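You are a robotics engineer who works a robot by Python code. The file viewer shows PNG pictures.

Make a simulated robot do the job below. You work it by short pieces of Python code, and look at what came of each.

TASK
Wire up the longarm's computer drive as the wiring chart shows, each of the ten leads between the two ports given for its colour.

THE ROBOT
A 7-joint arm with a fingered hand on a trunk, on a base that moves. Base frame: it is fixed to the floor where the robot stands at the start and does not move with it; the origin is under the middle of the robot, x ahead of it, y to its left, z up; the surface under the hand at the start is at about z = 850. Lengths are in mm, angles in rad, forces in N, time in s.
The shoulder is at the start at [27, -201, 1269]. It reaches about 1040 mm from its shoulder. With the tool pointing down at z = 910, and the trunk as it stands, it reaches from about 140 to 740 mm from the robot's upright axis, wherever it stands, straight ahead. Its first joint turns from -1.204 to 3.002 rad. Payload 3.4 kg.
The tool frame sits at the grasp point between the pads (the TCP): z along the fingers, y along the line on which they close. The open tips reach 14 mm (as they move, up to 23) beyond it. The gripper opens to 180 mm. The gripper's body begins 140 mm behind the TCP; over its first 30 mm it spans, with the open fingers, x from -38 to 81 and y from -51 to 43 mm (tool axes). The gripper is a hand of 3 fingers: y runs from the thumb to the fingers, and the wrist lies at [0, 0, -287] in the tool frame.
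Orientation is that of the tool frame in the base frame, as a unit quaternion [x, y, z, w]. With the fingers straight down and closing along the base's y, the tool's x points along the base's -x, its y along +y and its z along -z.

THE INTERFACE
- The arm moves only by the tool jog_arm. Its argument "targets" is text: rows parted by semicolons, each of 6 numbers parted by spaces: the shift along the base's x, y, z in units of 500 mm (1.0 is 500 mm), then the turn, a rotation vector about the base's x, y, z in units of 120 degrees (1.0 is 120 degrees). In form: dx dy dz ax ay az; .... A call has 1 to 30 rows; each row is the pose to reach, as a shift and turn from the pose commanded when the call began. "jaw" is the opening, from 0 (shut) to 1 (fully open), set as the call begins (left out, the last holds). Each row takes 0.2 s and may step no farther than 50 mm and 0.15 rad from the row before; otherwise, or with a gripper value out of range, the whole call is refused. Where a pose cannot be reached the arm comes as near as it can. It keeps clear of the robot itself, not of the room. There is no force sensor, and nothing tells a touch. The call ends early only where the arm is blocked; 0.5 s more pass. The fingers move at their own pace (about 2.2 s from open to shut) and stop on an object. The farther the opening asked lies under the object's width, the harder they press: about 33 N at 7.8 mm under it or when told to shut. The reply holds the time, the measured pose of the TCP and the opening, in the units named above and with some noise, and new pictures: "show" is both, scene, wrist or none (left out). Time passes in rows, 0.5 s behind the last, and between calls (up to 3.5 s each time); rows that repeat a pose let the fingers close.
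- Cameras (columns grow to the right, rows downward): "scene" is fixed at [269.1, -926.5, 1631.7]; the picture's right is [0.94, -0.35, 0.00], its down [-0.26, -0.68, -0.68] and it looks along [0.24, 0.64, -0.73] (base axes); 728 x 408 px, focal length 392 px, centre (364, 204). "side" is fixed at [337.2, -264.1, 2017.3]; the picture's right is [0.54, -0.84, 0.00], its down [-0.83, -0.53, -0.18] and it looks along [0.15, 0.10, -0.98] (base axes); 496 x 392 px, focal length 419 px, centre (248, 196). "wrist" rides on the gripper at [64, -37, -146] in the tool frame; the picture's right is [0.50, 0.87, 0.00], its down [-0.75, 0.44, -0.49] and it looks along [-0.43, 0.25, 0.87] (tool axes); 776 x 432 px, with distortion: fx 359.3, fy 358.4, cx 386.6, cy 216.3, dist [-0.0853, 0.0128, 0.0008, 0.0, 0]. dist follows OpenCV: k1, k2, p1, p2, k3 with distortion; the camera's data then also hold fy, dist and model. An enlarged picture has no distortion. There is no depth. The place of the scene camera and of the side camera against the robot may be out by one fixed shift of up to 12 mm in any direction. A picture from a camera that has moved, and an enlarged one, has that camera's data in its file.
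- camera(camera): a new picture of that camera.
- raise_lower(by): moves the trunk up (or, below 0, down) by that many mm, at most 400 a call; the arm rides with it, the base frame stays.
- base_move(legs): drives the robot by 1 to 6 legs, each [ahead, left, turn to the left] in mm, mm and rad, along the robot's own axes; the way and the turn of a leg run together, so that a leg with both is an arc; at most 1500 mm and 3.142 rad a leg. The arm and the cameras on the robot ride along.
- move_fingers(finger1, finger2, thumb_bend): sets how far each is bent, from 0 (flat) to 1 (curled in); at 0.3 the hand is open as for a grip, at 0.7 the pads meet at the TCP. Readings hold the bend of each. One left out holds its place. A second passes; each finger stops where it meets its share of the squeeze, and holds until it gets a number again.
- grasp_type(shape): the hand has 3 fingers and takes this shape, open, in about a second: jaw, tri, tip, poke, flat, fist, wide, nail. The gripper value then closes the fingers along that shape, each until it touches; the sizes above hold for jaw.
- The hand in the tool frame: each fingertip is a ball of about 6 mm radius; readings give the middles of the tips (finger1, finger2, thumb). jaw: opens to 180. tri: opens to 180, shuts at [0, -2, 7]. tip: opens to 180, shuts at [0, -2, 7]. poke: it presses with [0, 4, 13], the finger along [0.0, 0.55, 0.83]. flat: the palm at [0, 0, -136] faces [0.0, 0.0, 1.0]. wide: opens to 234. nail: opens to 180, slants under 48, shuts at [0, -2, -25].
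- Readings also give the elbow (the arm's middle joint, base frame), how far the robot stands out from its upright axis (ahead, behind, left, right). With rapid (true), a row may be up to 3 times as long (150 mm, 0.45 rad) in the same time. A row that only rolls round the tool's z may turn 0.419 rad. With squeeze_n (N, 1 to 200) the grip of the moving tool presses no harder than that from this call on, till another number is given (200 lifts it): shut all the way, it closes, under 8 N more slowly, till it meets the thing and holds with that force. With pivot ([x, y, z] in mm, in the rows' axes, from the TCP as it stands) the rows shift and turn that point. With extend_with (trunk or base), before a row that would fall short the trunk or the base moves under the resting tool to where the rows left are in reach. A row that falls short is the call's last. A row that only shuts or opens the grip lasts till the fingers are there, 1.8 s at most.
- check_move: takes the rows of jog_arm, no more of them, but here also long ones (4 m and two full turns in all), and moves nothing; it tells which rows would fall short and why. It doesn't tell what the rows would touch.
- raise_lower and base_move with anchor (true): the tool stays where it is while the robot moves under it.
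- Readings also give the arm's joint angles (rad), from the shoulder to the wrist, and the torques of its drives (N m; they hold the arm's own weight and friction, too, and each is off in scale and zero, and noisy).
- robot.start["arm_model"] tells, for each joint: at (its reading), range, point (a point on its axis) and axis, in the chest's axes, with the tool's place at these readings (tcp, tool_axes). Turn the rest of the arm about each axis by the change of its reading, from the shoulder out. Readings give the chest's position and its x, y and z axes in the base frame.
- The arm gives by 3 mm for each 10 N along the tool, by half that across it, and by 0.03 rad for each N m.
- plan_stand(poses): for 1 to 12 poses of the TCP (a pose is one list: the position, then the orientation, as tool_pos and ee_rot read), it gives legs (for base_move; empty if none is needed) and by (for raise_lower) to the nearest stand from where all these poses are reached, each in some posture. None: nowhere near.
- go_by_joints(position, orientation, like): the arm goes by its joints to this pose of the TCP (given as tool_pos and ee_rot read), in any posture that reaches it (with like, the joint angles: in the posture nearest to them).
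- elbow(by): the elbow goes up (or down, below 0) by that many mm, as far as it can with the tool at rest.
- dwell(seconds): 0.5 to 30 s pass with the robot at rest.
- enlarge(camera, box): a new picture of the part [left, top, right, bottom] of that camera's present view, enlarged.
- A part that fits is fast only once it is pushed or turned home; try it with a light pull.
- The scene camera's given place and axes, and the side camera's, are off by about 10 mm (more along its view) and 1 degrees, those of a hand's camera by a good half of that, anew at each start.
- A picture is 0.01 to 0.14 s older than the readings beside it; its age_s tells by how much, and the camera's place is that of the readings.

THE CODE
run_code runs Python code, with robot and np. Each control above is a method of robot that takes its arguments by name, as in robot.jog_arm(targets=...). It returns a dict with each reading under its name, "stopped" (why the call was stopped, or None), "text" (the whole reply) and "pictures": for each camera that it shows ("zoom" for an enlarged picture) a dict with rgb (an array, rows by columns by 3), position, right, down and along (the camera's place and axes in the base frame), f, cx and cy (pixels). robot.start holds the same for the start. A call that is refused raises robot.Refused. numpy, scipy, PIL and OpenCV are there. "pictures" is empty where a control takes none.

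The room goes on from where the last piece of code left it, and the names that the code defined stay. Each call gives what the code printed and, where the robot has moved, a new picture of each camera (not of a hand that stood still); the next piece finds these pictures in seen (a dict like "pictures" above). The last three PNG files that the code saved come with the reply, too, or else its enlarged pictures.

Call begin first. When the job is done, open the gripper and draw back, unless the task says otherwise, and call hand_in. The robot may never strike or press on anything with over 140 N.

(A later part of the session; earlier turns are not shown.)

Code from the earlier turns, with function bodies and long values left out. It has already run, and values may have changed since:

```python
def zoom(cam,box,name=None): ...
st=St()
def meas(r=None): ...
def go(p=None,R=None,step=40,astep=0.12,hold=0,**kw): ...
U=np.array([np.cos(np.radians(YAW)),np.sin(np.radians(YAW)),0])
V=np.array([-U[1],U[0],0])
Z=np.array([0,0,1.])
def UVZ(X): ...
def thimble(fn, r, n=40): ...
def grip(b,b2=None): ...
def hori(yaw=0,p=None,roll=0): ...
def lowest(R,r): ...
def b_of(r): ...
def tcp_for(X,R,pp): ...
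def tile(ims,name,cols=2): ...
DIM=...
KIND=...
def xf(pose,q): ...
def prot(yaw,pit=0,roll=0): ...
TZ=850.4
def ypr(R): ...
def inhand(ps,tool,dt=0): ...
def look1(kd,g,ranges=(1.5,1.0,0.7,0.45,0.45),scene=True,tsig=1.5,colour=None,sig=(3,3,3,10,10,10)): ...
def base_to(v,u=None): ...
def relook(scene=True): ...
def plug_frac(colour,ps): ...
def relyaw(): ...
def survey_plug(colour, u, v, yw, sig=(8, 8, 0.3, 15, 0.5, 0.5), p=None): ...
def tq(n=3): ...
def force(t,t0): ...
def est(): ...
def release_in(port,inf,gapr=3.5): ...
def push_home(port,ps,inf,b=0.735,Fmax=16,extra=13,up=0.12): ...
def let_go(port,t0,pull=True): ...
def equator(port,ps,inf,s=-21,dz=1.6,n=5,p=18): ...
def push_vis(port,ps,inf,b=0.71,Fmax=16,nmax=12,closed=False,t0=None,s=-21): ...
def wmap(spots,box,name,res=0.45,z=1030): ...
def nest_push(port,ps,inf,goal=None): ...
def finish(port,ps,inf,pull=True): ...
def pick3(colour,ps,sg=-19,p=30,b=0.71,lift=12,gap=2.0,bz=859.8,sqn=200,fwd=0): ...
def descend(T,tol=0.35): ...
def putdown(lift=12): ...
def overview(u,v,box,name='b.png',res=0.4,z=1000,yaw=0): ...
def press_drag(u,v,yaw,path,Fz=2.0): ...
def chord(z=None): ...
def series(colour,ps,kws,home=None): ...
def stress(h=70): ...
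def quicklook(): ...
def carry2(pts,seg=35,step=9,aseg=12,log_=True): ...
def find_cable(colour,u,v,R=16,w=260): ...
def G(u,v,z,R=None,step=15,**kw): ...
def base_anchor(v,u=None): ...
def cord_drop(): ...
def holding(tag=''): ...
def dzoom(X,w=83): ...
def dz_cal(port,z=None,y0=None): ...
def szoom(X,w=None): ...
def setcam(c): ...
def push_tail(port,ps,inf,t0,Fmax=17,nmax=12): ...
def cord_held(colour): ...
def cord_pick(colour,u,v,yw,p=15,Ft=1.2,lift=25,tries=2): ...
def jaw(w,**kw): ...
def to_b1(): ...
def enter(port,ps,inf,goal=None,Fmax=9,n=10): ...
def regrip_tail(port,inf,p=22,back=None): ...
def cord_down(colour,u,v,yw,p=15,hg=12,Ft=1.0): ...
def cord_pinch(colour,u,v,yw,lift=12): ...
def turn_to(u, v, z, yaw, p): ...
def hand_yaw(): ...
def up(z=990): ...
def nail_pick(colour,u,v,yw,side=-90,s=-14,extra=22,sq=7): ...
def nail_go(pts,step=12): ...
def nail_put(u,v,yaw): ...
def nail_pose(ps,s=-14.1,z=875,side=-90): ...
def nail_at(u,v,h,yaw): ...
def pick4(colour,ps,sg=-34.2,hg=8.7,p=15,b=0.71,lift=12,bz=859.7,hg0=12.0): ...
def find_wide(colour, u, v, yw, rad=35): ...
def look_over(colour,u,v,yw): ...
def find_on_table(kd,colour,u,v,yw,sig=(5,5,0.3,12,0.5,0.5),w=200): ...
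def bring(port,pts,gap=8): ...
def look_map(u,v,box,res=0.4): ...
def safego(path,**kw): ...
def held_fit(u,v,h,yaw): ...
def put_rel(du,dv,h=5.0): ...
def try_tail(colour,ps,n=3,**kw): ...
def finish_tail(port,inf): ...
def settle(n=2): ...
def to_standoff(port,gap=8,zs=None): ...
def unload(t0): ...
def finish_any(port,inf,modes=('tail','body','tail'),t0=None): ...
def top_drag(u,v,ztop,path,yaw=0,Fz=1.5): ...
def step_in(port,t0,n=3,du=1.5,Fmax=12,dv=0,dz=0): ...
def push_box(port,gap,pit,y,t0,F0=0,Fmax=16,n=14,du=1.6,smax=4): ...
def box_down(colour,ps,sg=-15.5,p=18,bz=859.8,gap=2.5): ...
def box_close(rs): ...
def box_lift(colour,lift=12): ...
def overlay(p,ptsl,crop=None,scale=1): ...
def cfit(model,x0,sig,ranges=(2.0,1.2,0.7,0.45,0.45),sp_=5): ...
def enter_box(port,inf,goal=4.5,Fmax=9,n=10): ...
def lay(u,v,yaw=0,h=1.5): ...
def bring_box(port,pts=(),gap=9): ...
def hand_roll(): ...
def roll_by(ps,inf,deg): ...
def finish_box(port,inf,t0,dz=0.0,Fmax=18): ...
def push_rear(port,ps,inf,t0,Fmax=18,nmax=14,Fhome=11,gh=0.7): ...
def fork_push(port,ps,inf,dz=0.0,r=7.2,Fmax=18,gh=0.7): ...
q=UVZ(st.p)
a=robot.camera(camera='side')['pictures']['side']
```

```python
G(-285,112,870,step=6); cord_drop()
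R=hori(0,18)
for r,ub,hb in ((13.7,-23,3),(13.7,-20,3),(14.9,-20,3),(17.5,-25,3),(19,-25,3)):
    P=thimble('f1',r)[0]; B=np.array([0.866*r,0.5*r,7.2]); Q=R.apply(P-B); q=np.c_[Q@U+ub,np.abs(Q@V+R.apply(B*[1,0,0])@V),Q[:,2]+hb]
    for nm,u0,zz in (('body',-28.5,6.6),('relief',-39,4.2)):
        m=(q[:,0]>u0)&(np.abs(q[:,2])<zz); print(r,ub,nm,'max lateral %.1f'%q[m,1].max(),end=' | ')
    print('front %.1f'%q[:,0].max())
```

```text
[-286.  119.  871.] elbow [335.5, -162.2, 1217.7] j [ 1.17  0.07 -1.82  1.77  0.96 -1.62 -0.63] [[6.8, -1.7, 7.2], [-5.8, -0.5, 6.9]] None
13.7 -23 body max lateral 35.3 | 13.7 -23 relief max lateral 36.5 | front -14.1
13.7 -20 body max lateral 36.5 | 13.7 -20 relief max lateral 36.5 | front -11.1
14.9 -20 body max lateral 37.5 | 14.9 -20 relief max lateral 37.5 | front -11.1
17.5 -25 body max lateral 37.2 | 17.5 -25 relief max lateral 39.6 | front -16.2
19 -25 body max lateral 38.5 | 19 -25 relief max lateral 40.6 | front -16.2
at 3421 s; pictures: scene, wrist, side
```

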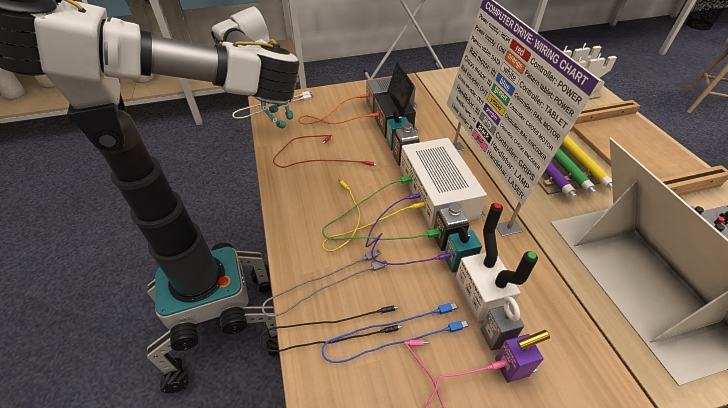

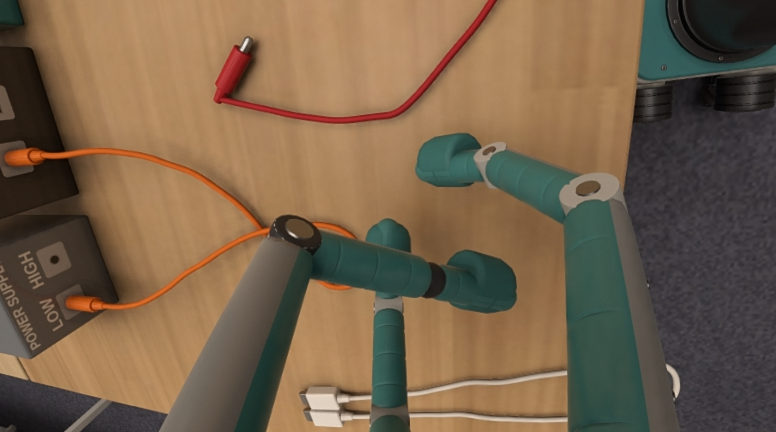

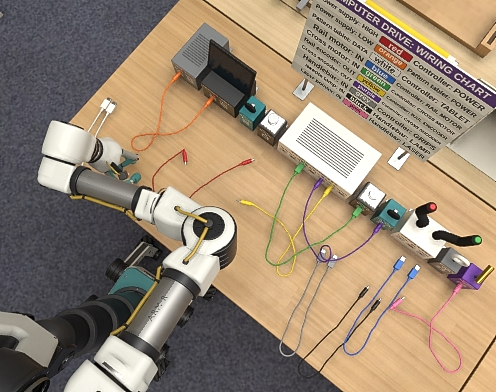

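```python
def interf(p,r,ub,hb,kind='usbB'):
    R=hori(0,p); P=thimble('f1',r)[0]; B=np.array([0.866*r,0.5*r,7.2]); Q=R.apply(P-B); q=np.c_[Q@U+ub,np.abs(Q@V+R.apply(B*[1,0,0])@V)-33,Q[:,2]+hb]; d=DIM[kind]
    if d['t']=='b': dd=np.c_[np.abs(q[:,0]+14)-13.7+1.5,np.abs(q[:,1])-d['hw']+1.5,np.abs(q[:,2])-d['hh']+1.5]; s=np.linalg.norm(np.maximum(dd,0),axis=1)+np.minimum(dd.max(1),0)-1.5
    else: dd=np.c_[np.abs(q[:,0]+14)-14.3,np.hypot(q[:,1],q[:,2])-5.8]; s=np.linalg.norm(np.maximum(dd,0),axis=1)+np.minimum(dd.max(1),0)
    dd=np.c_[np.abs(q[:,0]+33)-5,np.hypot(q[:,1],q[:,2])-(3.5+(q[:,0]+33)*0.14)]; s2=np.linalg.norm(np.maximum(dd,0),axis=1)+np.minimum(dd.max(1),0)
    return round(s.min(),1),round(s2.min(),1)
for p in (0,10,18,28,40):
    print('p',p,'low %.1f'%(lowest(hori(0,p),8.7)-hori(0,p).apply([7.5,4.35,7.2])[2]),[(ub,interf(p,13.7,ub,3.5),interf(p,13.7,ub,3.5,'jack')) for ub in (-35,-32,-29,-26,-23)])
for p in (10,18,28):
    print('tail p',p,[(ub,hb,interf(p,8.7,ub,hb)) for ub in (-42,-37,-32) for hb in (0,3)])
```

```text
p 0 low -12.9 [(-35, (np.float64(2.2), np.float64(-0.3)), (np.float64(2.6), np.float64(-0.3))), (-32, (np.float64(-0.4), np.float64(-1.2)), (np.float64(0.4), np.float64(-1.2))), (-29, (np.float64(-2.2), np.float64(-1.6)), (np.float64(-1.0), np.float64(-1.6))), (-26, (np.float64(-3.3), np.float64(-2.0)), (np.float64(-2.4), np.float64(-2.0))), (-23, (np.float64(-4.7), np.float64(-1.9)), (np.float64(-3.1), np.float64(-1.9)))]
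p 10 low -13.7 [(-35, (np.float64(2.0), np.float64(-0.5)), (np.float64(2.4), np.float64(-0.5))), (-32, (np.float64(-0.3), np.float64(-1.6)), (np.float64(0.3), np.float64(-1.6))), (-29, (np.float64(-2.2), np.float64(-2.2)), (np.float64(-1.2), np.float64(-2.2))), (-26, (np.float64(-3.5), np.float64(-2.6)), (np.float64(-2.3), np.float64(-2.6))), (-23, (np.float64(-4.6), np.float64(-2.7)), (np.float64(-3.4), np.float64(-2.7)))]
p 18 low -14.2 [(-35, (np.float64(1.8), np.float64(-0.8)), (np.float64(2.1), np.float64(-0.8))), (-32, (np.float64(-0.4), np.float64(-1.8)), (np.float64(0.1), np.float64(-1.8))), (-29, (np.float64(-2.1), np.float64(-2.7)), (np.float64(-1.2), np.float64(-2.7))), (-26, (np.float64(-3.5), np.float64(-3.2)), (np.float64(-2.3), np.float64(-3.2))), (-23, (np.float64(-4.7), np.float64(-3.4)), (np.float64(-3.6), np.float64(-3.4)))]
p 28 low -14.7 [(-35, (np.float64(1.4), np.float64(-1.2)), (np.float64(1.8), np.float64(-1.2))), (-32, (np.float64(-0.7), np.float64(-2.2)), (np.float64(-0.1), np.float64(-2.2))), (-29, (np.float64(-2.3), np.float64(-3.2)), (np.float64(-1.4), np.float64(-3.2))), (-26, (np.float64(-3.8), np.float64(-2.8)), (np.float64(-2.7), np.float64(-2.8))), (-23, (np.float64(-5.1), np.float64(-2.5)), (np.float64(-3.8), np.float64(-2.5)))]
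p 40 low -15.1 [(-35, (np.float64(0.8), np.float64(-1.6)), (np.float64(1.5), np.float64(-1.6))), (-32, (np.float64(-1.1), np.float64(-2.9)), (np.float64(-0.3), np.float64(-2.9))), (-29, (np.float64(-2.5), np.float64(-3.4)), (np.float64(-1.6), np.float64(-3.4))), (-26, (np.float64(-3.9), np.float64(-2.8)), (np.float64(-2.9), np.float64(-2.8))), (-23, (np.float64(-5.2), np.float64(-1.8)), (np.float64(-4.1), np.float64(-1.8)))]
tail p 10 [(-42, 0, (np.float64(10.2), np.float64(5.3))), (-42, 3, (np.float64(10.2), np.float64(6.0))), (-37, 0, (np.float64(6.2), np.float64(1.8))), (-37, 3, (np.float64(6.2), np.float64(2.9))), (-32, 0, (np.float64(2.2), np.float64(-0.7))), (-32, 3, (np.float64(2.2), np.float64(0.9)))]
tail p 18 [(-42, 0, (np.float64(9.9), np.float64(5.4))), (-42, 3, (np.float64(9.9), np.float64(5.9))), (-37, 0, (np.float64(6.1), np.float64(1.8))), (-37, 3, (np.float64(6.1), np.float64(2.7))), (-32, 0, (np.float64(2.4), np.float64(-0.8))), (-32, 3, (np.float64(2.4), np.float64(0.4)))]
tail p 28 [(-42, 0, (np.float64(9.4), np.float64(5.5))), (-42, 3, (np.float64(9.4), np.float64(5.7))), (-37, 0, (np.float64(5.8), np.float64(2.0))), (-37, 3, (np.float64(5.8), np.float64(2.4))), (-32, 0, (np.float64(2.3), np.float64(-1.0))), (-32, 3, (np.float64(2.3), np.float64(-0.1)))]
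at 3421 s; pictures: none, as the robot has not moved
```

```python
up(); base_to(230,-700); st.kb=None
overview(-170,70,(20,-340,260,-100),z=990,res=0.4,yaw=-25)
print(find_wide('red',-150,30,-100,rad=50))
```

```text
base None [8.5, 299.0, -0.002] (array([-702.46,  230.38]), -0.002) tool [-271.91  389.22  990.6 ]
blobs [[21.0, -178.0, 33.0, -132.0]]
(np.float64(-177.85393509757535), np.float64(32.890805970306246), np.float64(-132.3608294626313))
at 3437 s; pictures: scene, wrist, side, b.png
```

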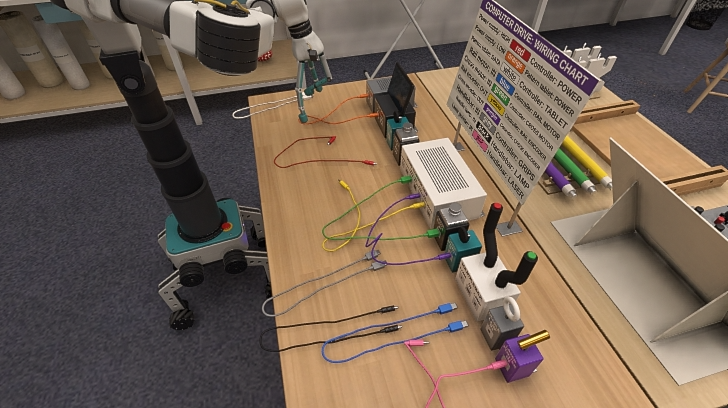

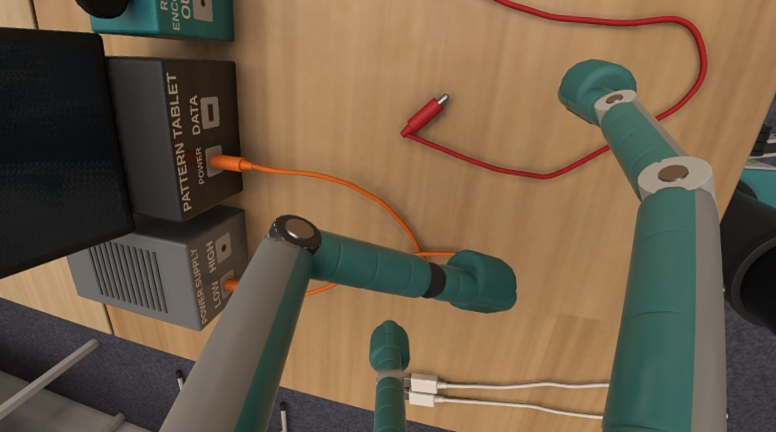

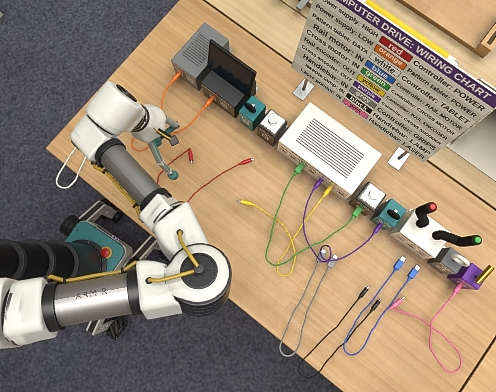

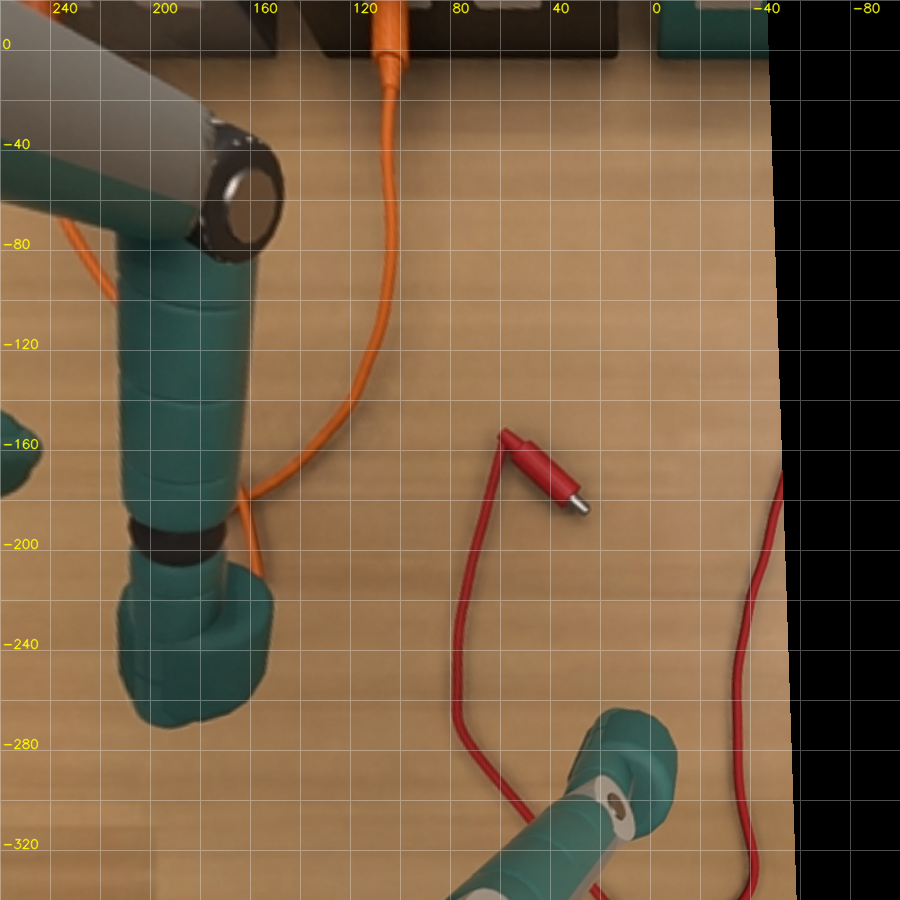

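```python
ok=nail_pick('red',-178,33,-132,side=30,s=-12,extra=20)
tile(st.dbg,'a.png',3)
```

```text
red at [-178.3   31.6  857.2] yaw -133.7 inl 0.56 score 249
nail down 857.4 [-0.4  0.1 -1.4] shut [[12.5, 7.5, -25.9], [-8.9, 3.7, -25.9], [0.1, -11.2, -26.1]] lifted [[12.5, 7.5, -25.9], [-8.9, 3.7, -25.9], [0.1, -11.2, -26.1]] 12.4
at 3463 s; pictures: scene, wrist, side
```

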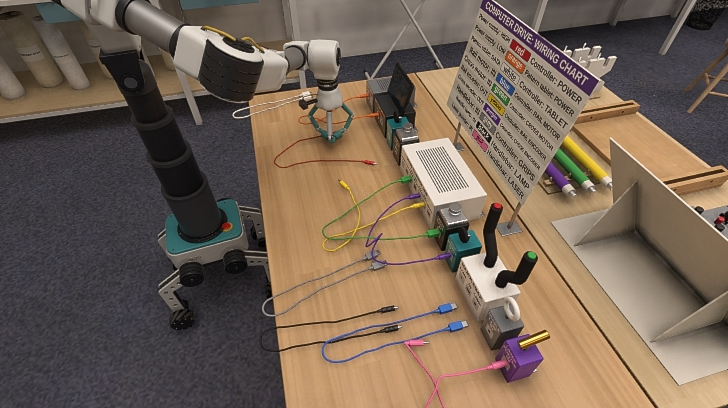

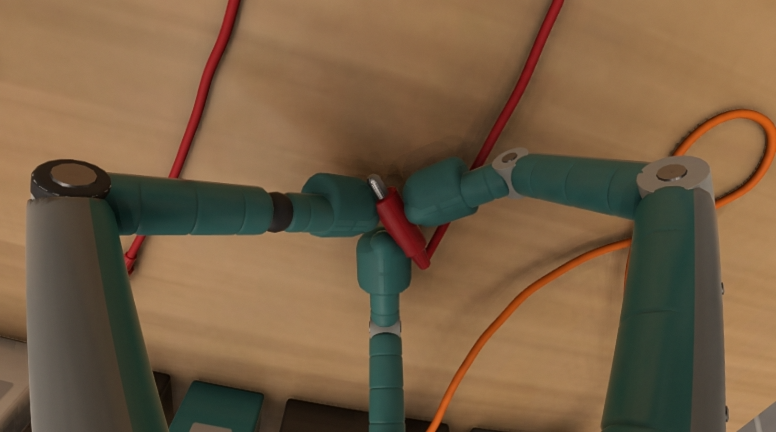

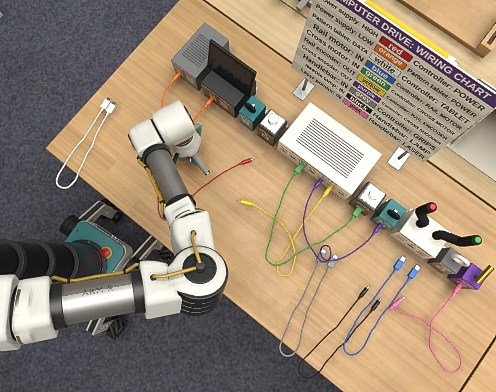

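```python
nail_go([(-160,35,40,-90),(-135,70,55,-30),(-105,130,60,5),(-90,165,35,10)])
a=zoom('wrist',[200,60,580,330])
nail_put(-90,165,10)
b=robot.camera(camera='wrist')['pictures']['wrist']
up(); to_b1(); base_to(330,-684); st.kb=None; turn_to(-110,160,960,5,15)
u,v,yw=look_over('red',-90,165,10); print(u,v,yw)
tile([a,b],'a.png',2)
```

```text
[-102.  162.  867.] 11.7 [ 1.34  0.54 -1.83  1.59  1.35 -1.21 -2.62]
[[36.6, 21.9, 7.2], [-37.6, 21.5, 7.9], [0.6, 53.5, -37.7]]
base None [40.8, 393.4, -0.006] (array([-679.7 ,  327.52]), -0.006) tool [-84.01 265.67 990.3 ]
blobs [[2.0, -92.0, 166.0, 13.0]]
-91.78407281786471 165.51219015710507 12.596457910602266
at 3492 s; pictures: scene, wrist, side, a.png
```

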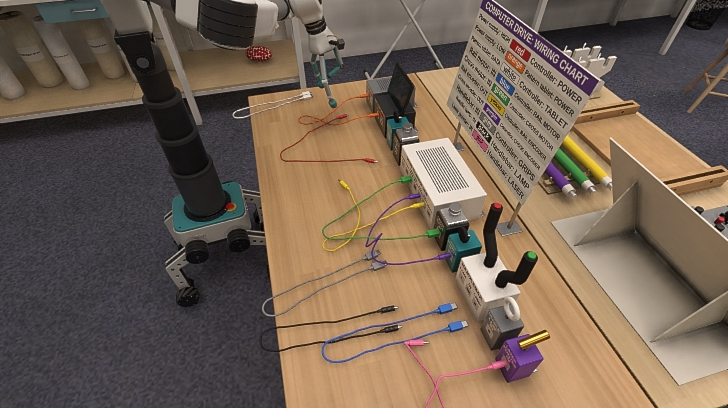

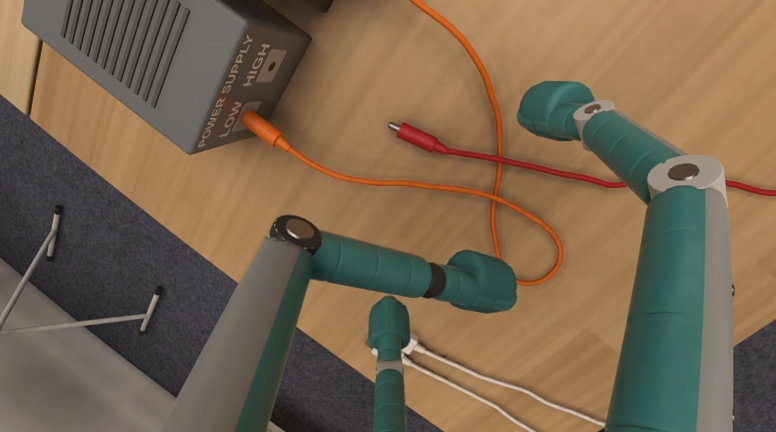

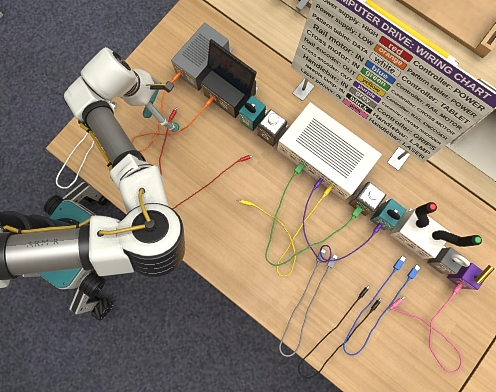

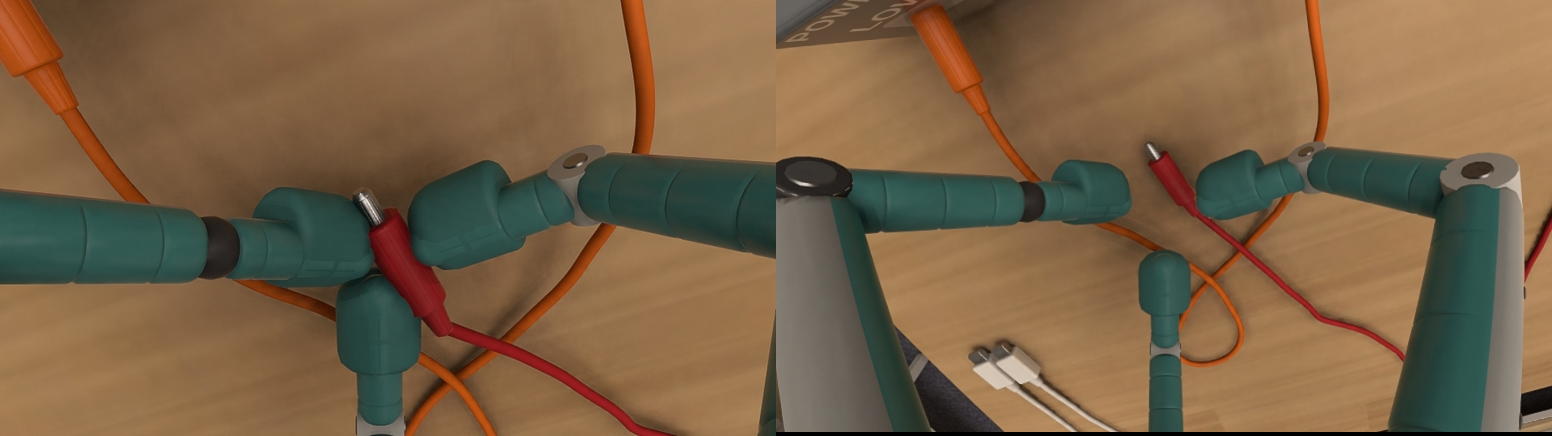

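```python
def tail_down(colour,ps,sg=None,p=15,bz=859.3,r0=11.5):
    kd=KIND[colour];d=DIM[kd];pp=np.array([0,4.4,7.1]);yw=ypr(ps[1])[0];R=hori(yw,p); sg=sg or -(d['L']+6.3)
    X=xf(ps,[sg,0,0]);X[2]=bz
    grip(b_of(20))
    go(tcp_for(X+Z*22,R,pp),R,step=15); e=(est()-st.p)*[1,1,0]
    for h in (17,13): go(tcp_for(X+Z*h,R,pp)-e,step=3)
    ps,im0=find_on_table(kd,colour,*UVZ(ps[0])[:2],yw,(1.5,1.5,.3,4,.5,.5)); ps=(ps[0]+(est()-meas()[0])*[1,1,0],ps[1])
    X=xf(ps,[sg,0,0]);X[2]=bz; yw=ypr(ps[1])[0]; R=hori(yw,p); T=tcp_for(X,R,pp)
    go(st.p+(T+Z*10-est()),R,step=5); grip(b_of(r0))
    for h in (7.5,5,3):
        e=T+Z*h-est(); go(st.p+e*[.7,.7,1],step=2)
    t0=tq(4)
    for att in range(3):
        descend(T,tol=0.3); F=force(tq(4),t0)
        if F[2]>-0.9: break
        T=T*[1,1,0]+Z*(est()[2]+0.35*-F[2]+0.5); go(st.p+Z*3.2,step=2); print('  touched',F.round(1))
    st.colour=colour
    for k in range(3):
        ps,im=find_on_table(kd,colour,*UVZ(ps[0])[:2],yw,(1,1,.3,3,.5,.5),w=200); tool=meas()
        b=[ps[1].inv().apply(tool[0]+tool[1].apply(f)-ps[0]) for f in st.last['fingertips'][:2]]; m=np.mean(b,0); dy=ypr(ps[1])[0]-yw
        print('  balls',np.round(b,1).tolist(),'mid',m.round(1),'dyaw %.1f'%dy,'bz %.1f'%(est()+R.apply(pp))[2])
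        if abs(m[1])<0.7: break
        go(st.p-ps[1].apply([0,m[1]*0.8,0]),step=1,hold=1)
    st.pk=ps; st.dbg=[im]
    return ps
def tail_lift(colour,lift=12):
    kd=KIND[colour]; go(st.p+Z*lift,step=8); f2=st.last['fingertips'][:2]; yw=ypr(st.pk[1])[0]
    g=(meas()[0]+meas()[1].apply(np.mean(f2,0))-Z*3+prot(yw).apply([DIM[kd]['L']+6.5,0,0]),prot(yw))
    st.dbg.append(zoom('wrist',[300,135,480,236]))
    if plug_frac(colour,g)<0.4: print('not in the hand',f2); return None,[]
    ps,inf,im=look1(kd,g,colour=colour,tsig=1.0,scene=st.usescene); fr=plug_frac(colour,ps)
    st.H=inhand(ps,meas(),inf['dt']); st.frac=fr; print('frac %.2f relyaw %.1f'%(fr,relyaw()),f2)
    if ps[0][2]<TZ+DIM[kd]['hh']+lift*0.4: print('still on the table'); return None,[im]
    return ps,[im]
ps,top=survey_plug('red',u,v,yw,sig=(4,4,.3,8,.5,.5),p=15)
ps=tail_down('red',ps)
box_close([7.5,5.8]); st.dbg.append(zoom('wrist',[300,135,480,236]))
ps,ims=tail_lift('red')
tile(st.dbg+ims,'a.png',2)
```

```text
red at [-91.5 165.6 855.8] yaw 12.8 inl 0.75 score 353
  blocked area left/right mm2 [0.0, 0.0]
red at [-92.4 165.5 855.6] yaw 12.6 inl 0.76 score 356
red at [-91.1 165.4 855.7] yaw 12.7 inl 0.77 score 356
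  balls [[-38.0, -10.3, 2.1], [-37.5, 12.6, 2.3]] mid [-37.7   1.2   2.2] dyaw 0.1 bz 859.4
red at [-91.  165.4 855.6] yaw 12.7 inl 0.77 score 360
  balls [[-38.0, -10.7, 2.1], [-37.5, 12.2, 2.4]] mid [-37.7   0.7   2.2] dyaw 0.1 bz 859.4
red at [-91.8 166.1 855.4] yaw 12.6 inl 0.79 score 354
  balls [[-38.4, -13.4, 1.4], [-38.7, 10.0, 2.4]] mid [-38.5  -1.7   1.9] dyaw 0.0 bz 858.7
  r 7.5 [[6.6, 4.6, 7.1], [-7.7, 4.8, 5.4]]
  r 5.8 [[7.0, 2.9, 6.8], [-7.6, 3.1, 7.8]]
plug [-90.4 167.7 862.6] ypr [14.1 -6.   0. ] inl 0.89 balls [-36.9  -7.2   2.4] [-36.3   6.8   2.1]
frac 0.87 relyaw 1.4 [[6.6, 3.9, 7.4], [-7.4, 3.8, 7.9]]
at 3513 s; pictures: scene, wrist, side, a.png
```

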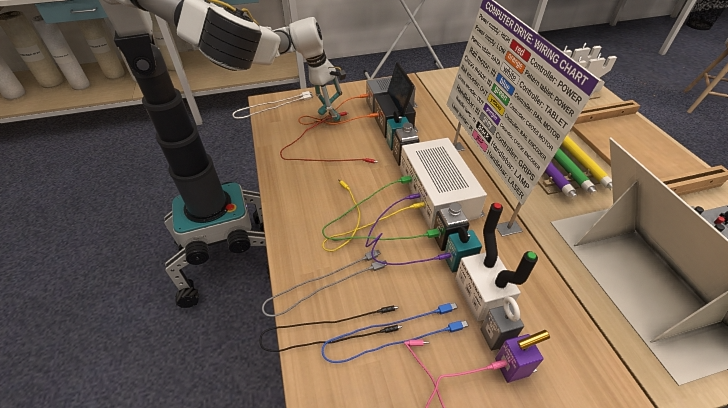

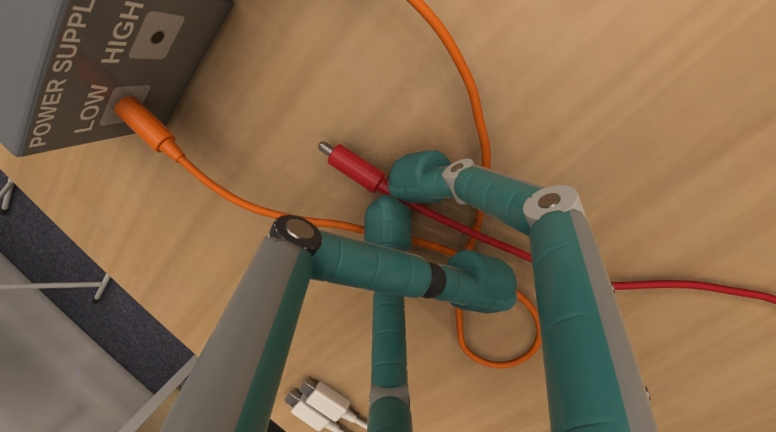

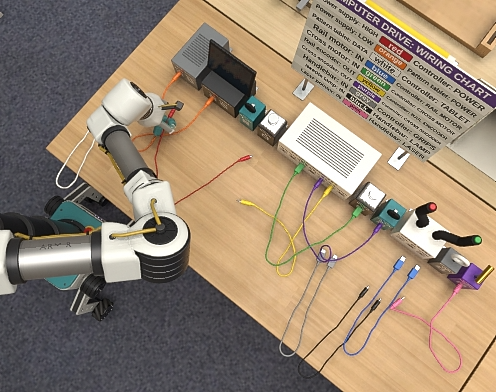

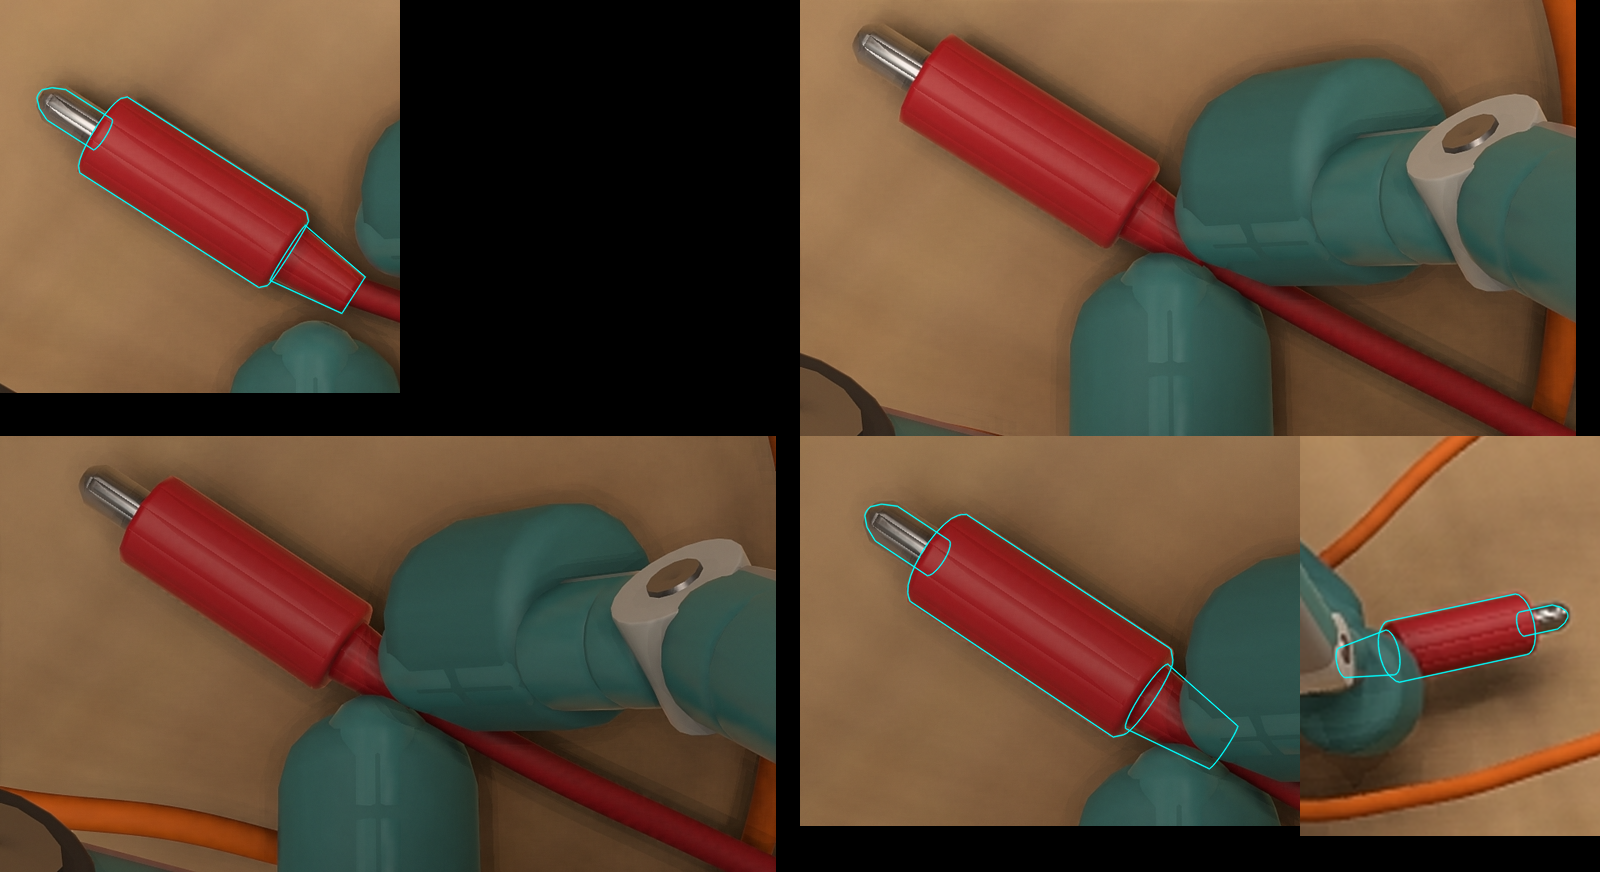

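```python
port='ps_high'
go(st.p+Z*22,step=8); ps,im=relook(); st.last=robot.dwell(seconds=4); ps,im2=relook(); print(st.last['fingertips'][:2])
tile([im,im2],'a.png',1)
```

```text
plug [-94.1 161.3 883. ] ypr [ 27.2 -10.6   1.2] inl 0.69 balls [-30.4   3.8   3.1] [-28.3  13.6   5.1]
plug [-94.  161.7 882.1] ypr [ 27.3 -10.8   1.3] inl 0.66 balls [-31.7   5.2   2.9] [-29.1  16.    4. ]
[[5.8, 3.0, 8.4], [-5.3, 2.8, 7.6]]
at 3518 s; pictures: scene, wrist, side, a.png
```

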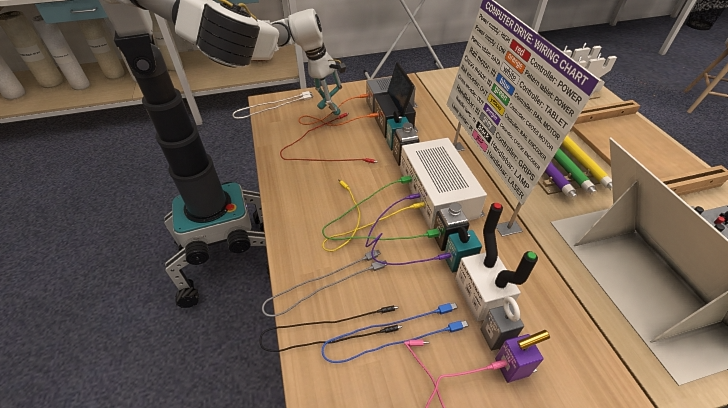

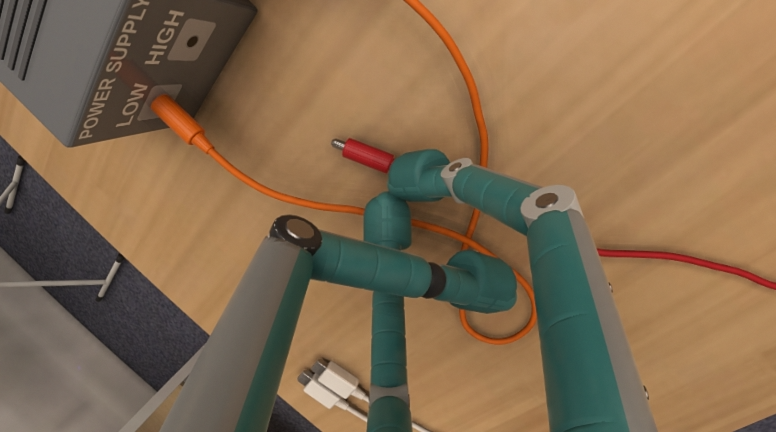

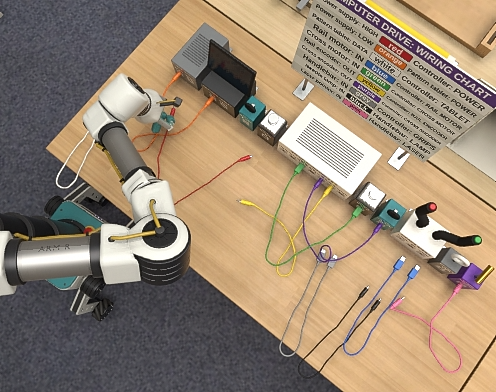

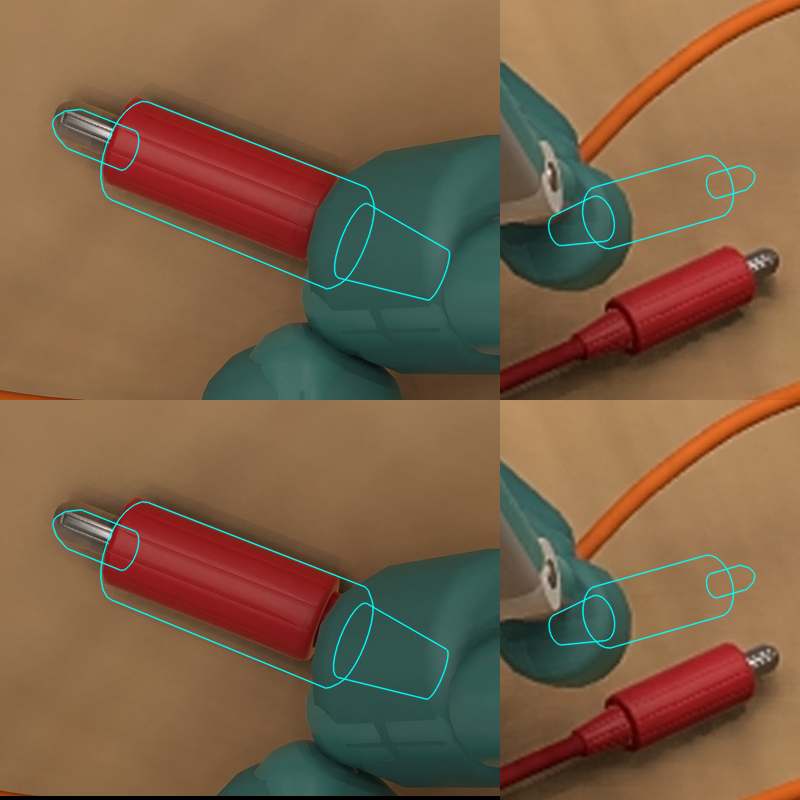

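```python
u,v,yw=look_over('red',-88,163,25)
ps,top=survey_plug('red',u,v,yw,sig=(4,4,.3,8,.5,.5),p=15)
ps=tail_down('red',ps,sg=-32.0)
box_close([7.5,5.0]); st.dbg.append(zoom('wrist',[300,135,480,236]))
ps,ims=tail_lift('red')
if ps is not None:
    go(st.p+Z*8,step=8); ps,im=relook(); st.last=robot.dwell(seconds=3); ps,im2=relook(); print(st.last['fingertips'][:2]); ims+=[im2]
tile(st.dbg[1:]+ims,'a.png',2)
```

```text
blobs [[9.0, -92.0, 171.0, 25.0]]
red at [-90.3 172.8 855.9] yaw 24.4 inl 0.77 score 357
  blocked area left/right mm2 [0.0, 0.0]
red at [-90.1 171.9 856.1] yaw 24.2 inl 0.81 score 369
red at [-89.8 171.7 856.2] yaw 24.2 inl 0.84 score 372
  balls [[-34.6, -10.2, 1.5], [-34.7, 11.2, 2.6]] mid [-34.7   0.5   2. ] dyaw -0.0 bz 859.2
  r 7.5 [[6.4, 4.1, 7.2], [-7.3, 3.2, 7.4]]
  r 5.0 [[4.3, 2.4, 7.6], [-5.5, 1.4, 6.8]]
plug [-84.2 168.4 863.1] ypr [17.3 -4.1 -0.1] inl 0.91 balls [-35.2  -5.    7.5] [-35.5   4.9   7.4]
frac 0.91 relyaw -7.2 [[4.3, 2.3, 6.5], [-5.5, 1.4, 6.8]]
plug [-84.1 170.4 869.9] ypr [17.3 -3.9 -0.1] inl 0.91 balls [-35.1  -4.9   7.3] [-35.4   5.    7.3]
plug [-84.2 170.6 870. ] ypr [17.4 -4.2 -0.1] inl 0.90 balls [-35.1  -4.8   7.1] [-35.4   5.1   7.1]
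[[4.3, 2.3, 6.5], [-5.5, 1.4, 6.8]]
at 3541 s; pictures: scene, wrist, side, a.png
```

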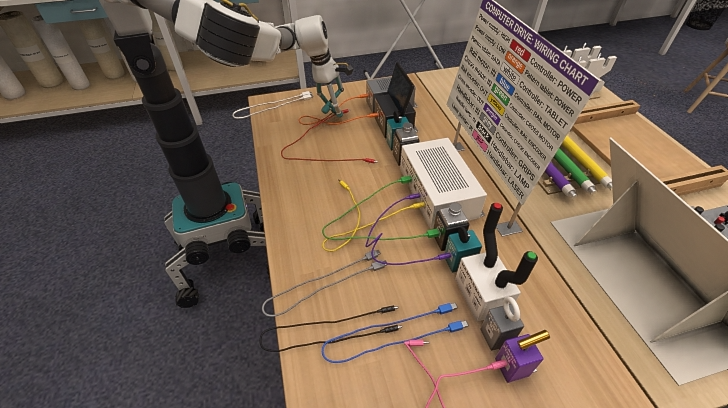

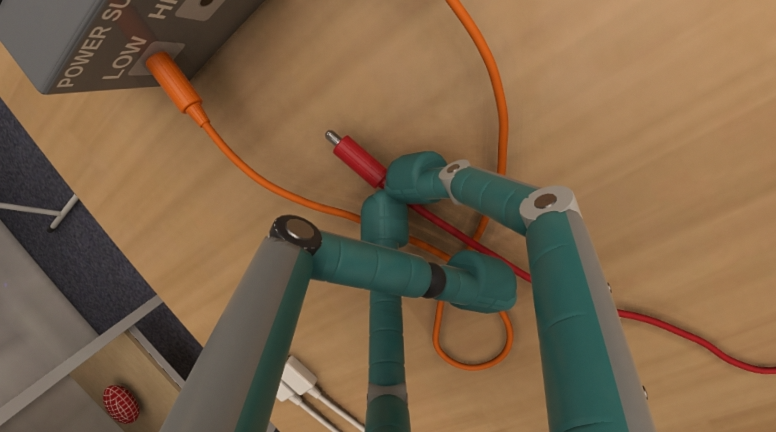

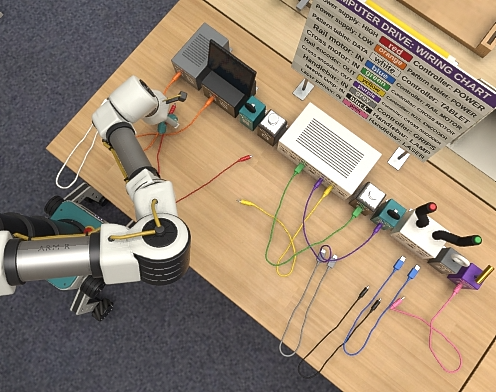

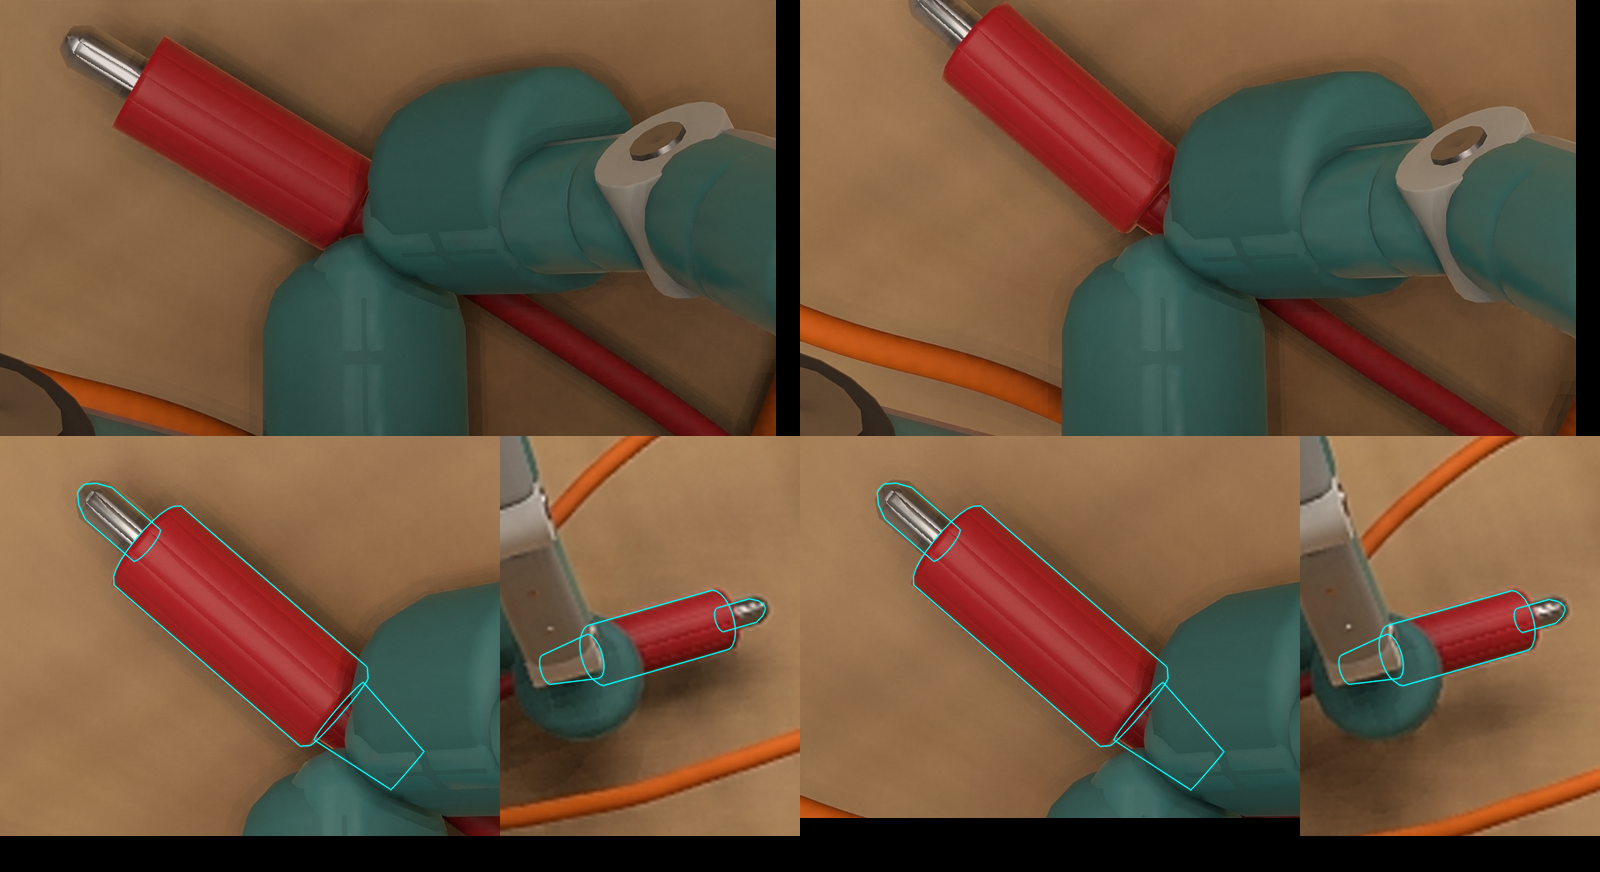

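```python
ps,inf,ims=bring(port,[(-70,173,886,10)])
tile(ims,'a.png',1)
```

```text
relyaw [-7.4, -7.5]
plug [-49.8 175.3 889.8] ypr [-0.1 -4.8  0.1] inl 0.88 balls [-35.1  -4.8   7.1] [-35.5   5.1   7. ]
tip [-6.2 -2.7 -0.6] root [-15.7  -2.5  -0.6] ypr [-1.   0.4  0.3] inl 0.87 ncc 0.56 dt [ 1.7  0.  -0.4] [-0.1  0.1] balls [-35.   -5.1   8. ] [-35.5   4.7   8. ]
tip [-4.7 -0.3  0.1] root [-14.2  -0.1  -0. ] ypr [-1.3  0.9  0.3] inl 0.86 ncc 0.55 dt [ 1.5 -0.4  0.6] [-0.1  0.1] balls [-35.1  -5.2   8.2] [-35.6   4.6   8.1]
tip [-1.5 -0.1 -0.8] root [-11.    0.1  -0.9] ypr [-1.3  0.9  0.4] inl 0.86 ncc 0.52 dt [ 0.6 -2.  -0.1] [-0.   0.1] balls [-35.   -5.1   8. ] [-35.6   4.7   7.9]
tip [-1.3  0.3 -0.7] root [-10.8   0.5  -0.8] ypr [-1.5  1.   0.4] inl 0.86 ncc 0.50 dt [ 0.5 -1.6 -0.3] [-0.1  0.1] balls [-35.   -5.1   8. ] [-35.6   4.7   8. ]
tip [-0.2 -4.5 -3.2] root [-9.6 -3.2 -2.8] ypr [-7.9 -2.2  0.6] inl 0.84 ncc 0.48 dt [ 1.6  0.8 -0.4] [-0.1  0.1] balls [-35.1  -4.9   7.3] [-36.3   4.8   8.2]
tip [-2.1 -1.6 -0.8] root [-11.5  -0.3  -0.4] ypr [-8.1 -2.5  0.6] inl 0.84 ncc 0.53 dt [ 2.  -0.5 -0.4] [-0.   0.2] balls [-35.2  -5.    7.4] [-36.5   4.7   8.4]
tip [-2.1  0.8 -0.1] root [-11.5   2.1   0.3] ypr [-8.1 -2.5  0.6] inl 0.84 ncc 0.55 dt [ 1.6 -0.1  0.2] [-0.1  0.1] balls [-35.3  -5.    7.5] [-36.5   4.6   8.5]
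tip [-2.   1.  -0.5] root [-11.4   2.3  -0.1] ypr [-7.8 -2.9  0.7] inl 0.86 ncc 0.55 dt [ 1.6 -0.3  0.1] [-0.   0.1] balls [-35.3  -5.    7.4] [-36.5   4.7   8.3]
tip [-0.8  0.2 -0.1] root [-10.2   1.5   0.4] ypr [-7.9 -2.9  0.8] inl 0.85 ncc 0.56 dt [1.5 0.6 0.3] [-0.1  0.1] balls [-35.4  -5.    7.5] [-36.6   4.6   8.5]
at 3552 s; pictures: scene, wrist, side, a.png
```

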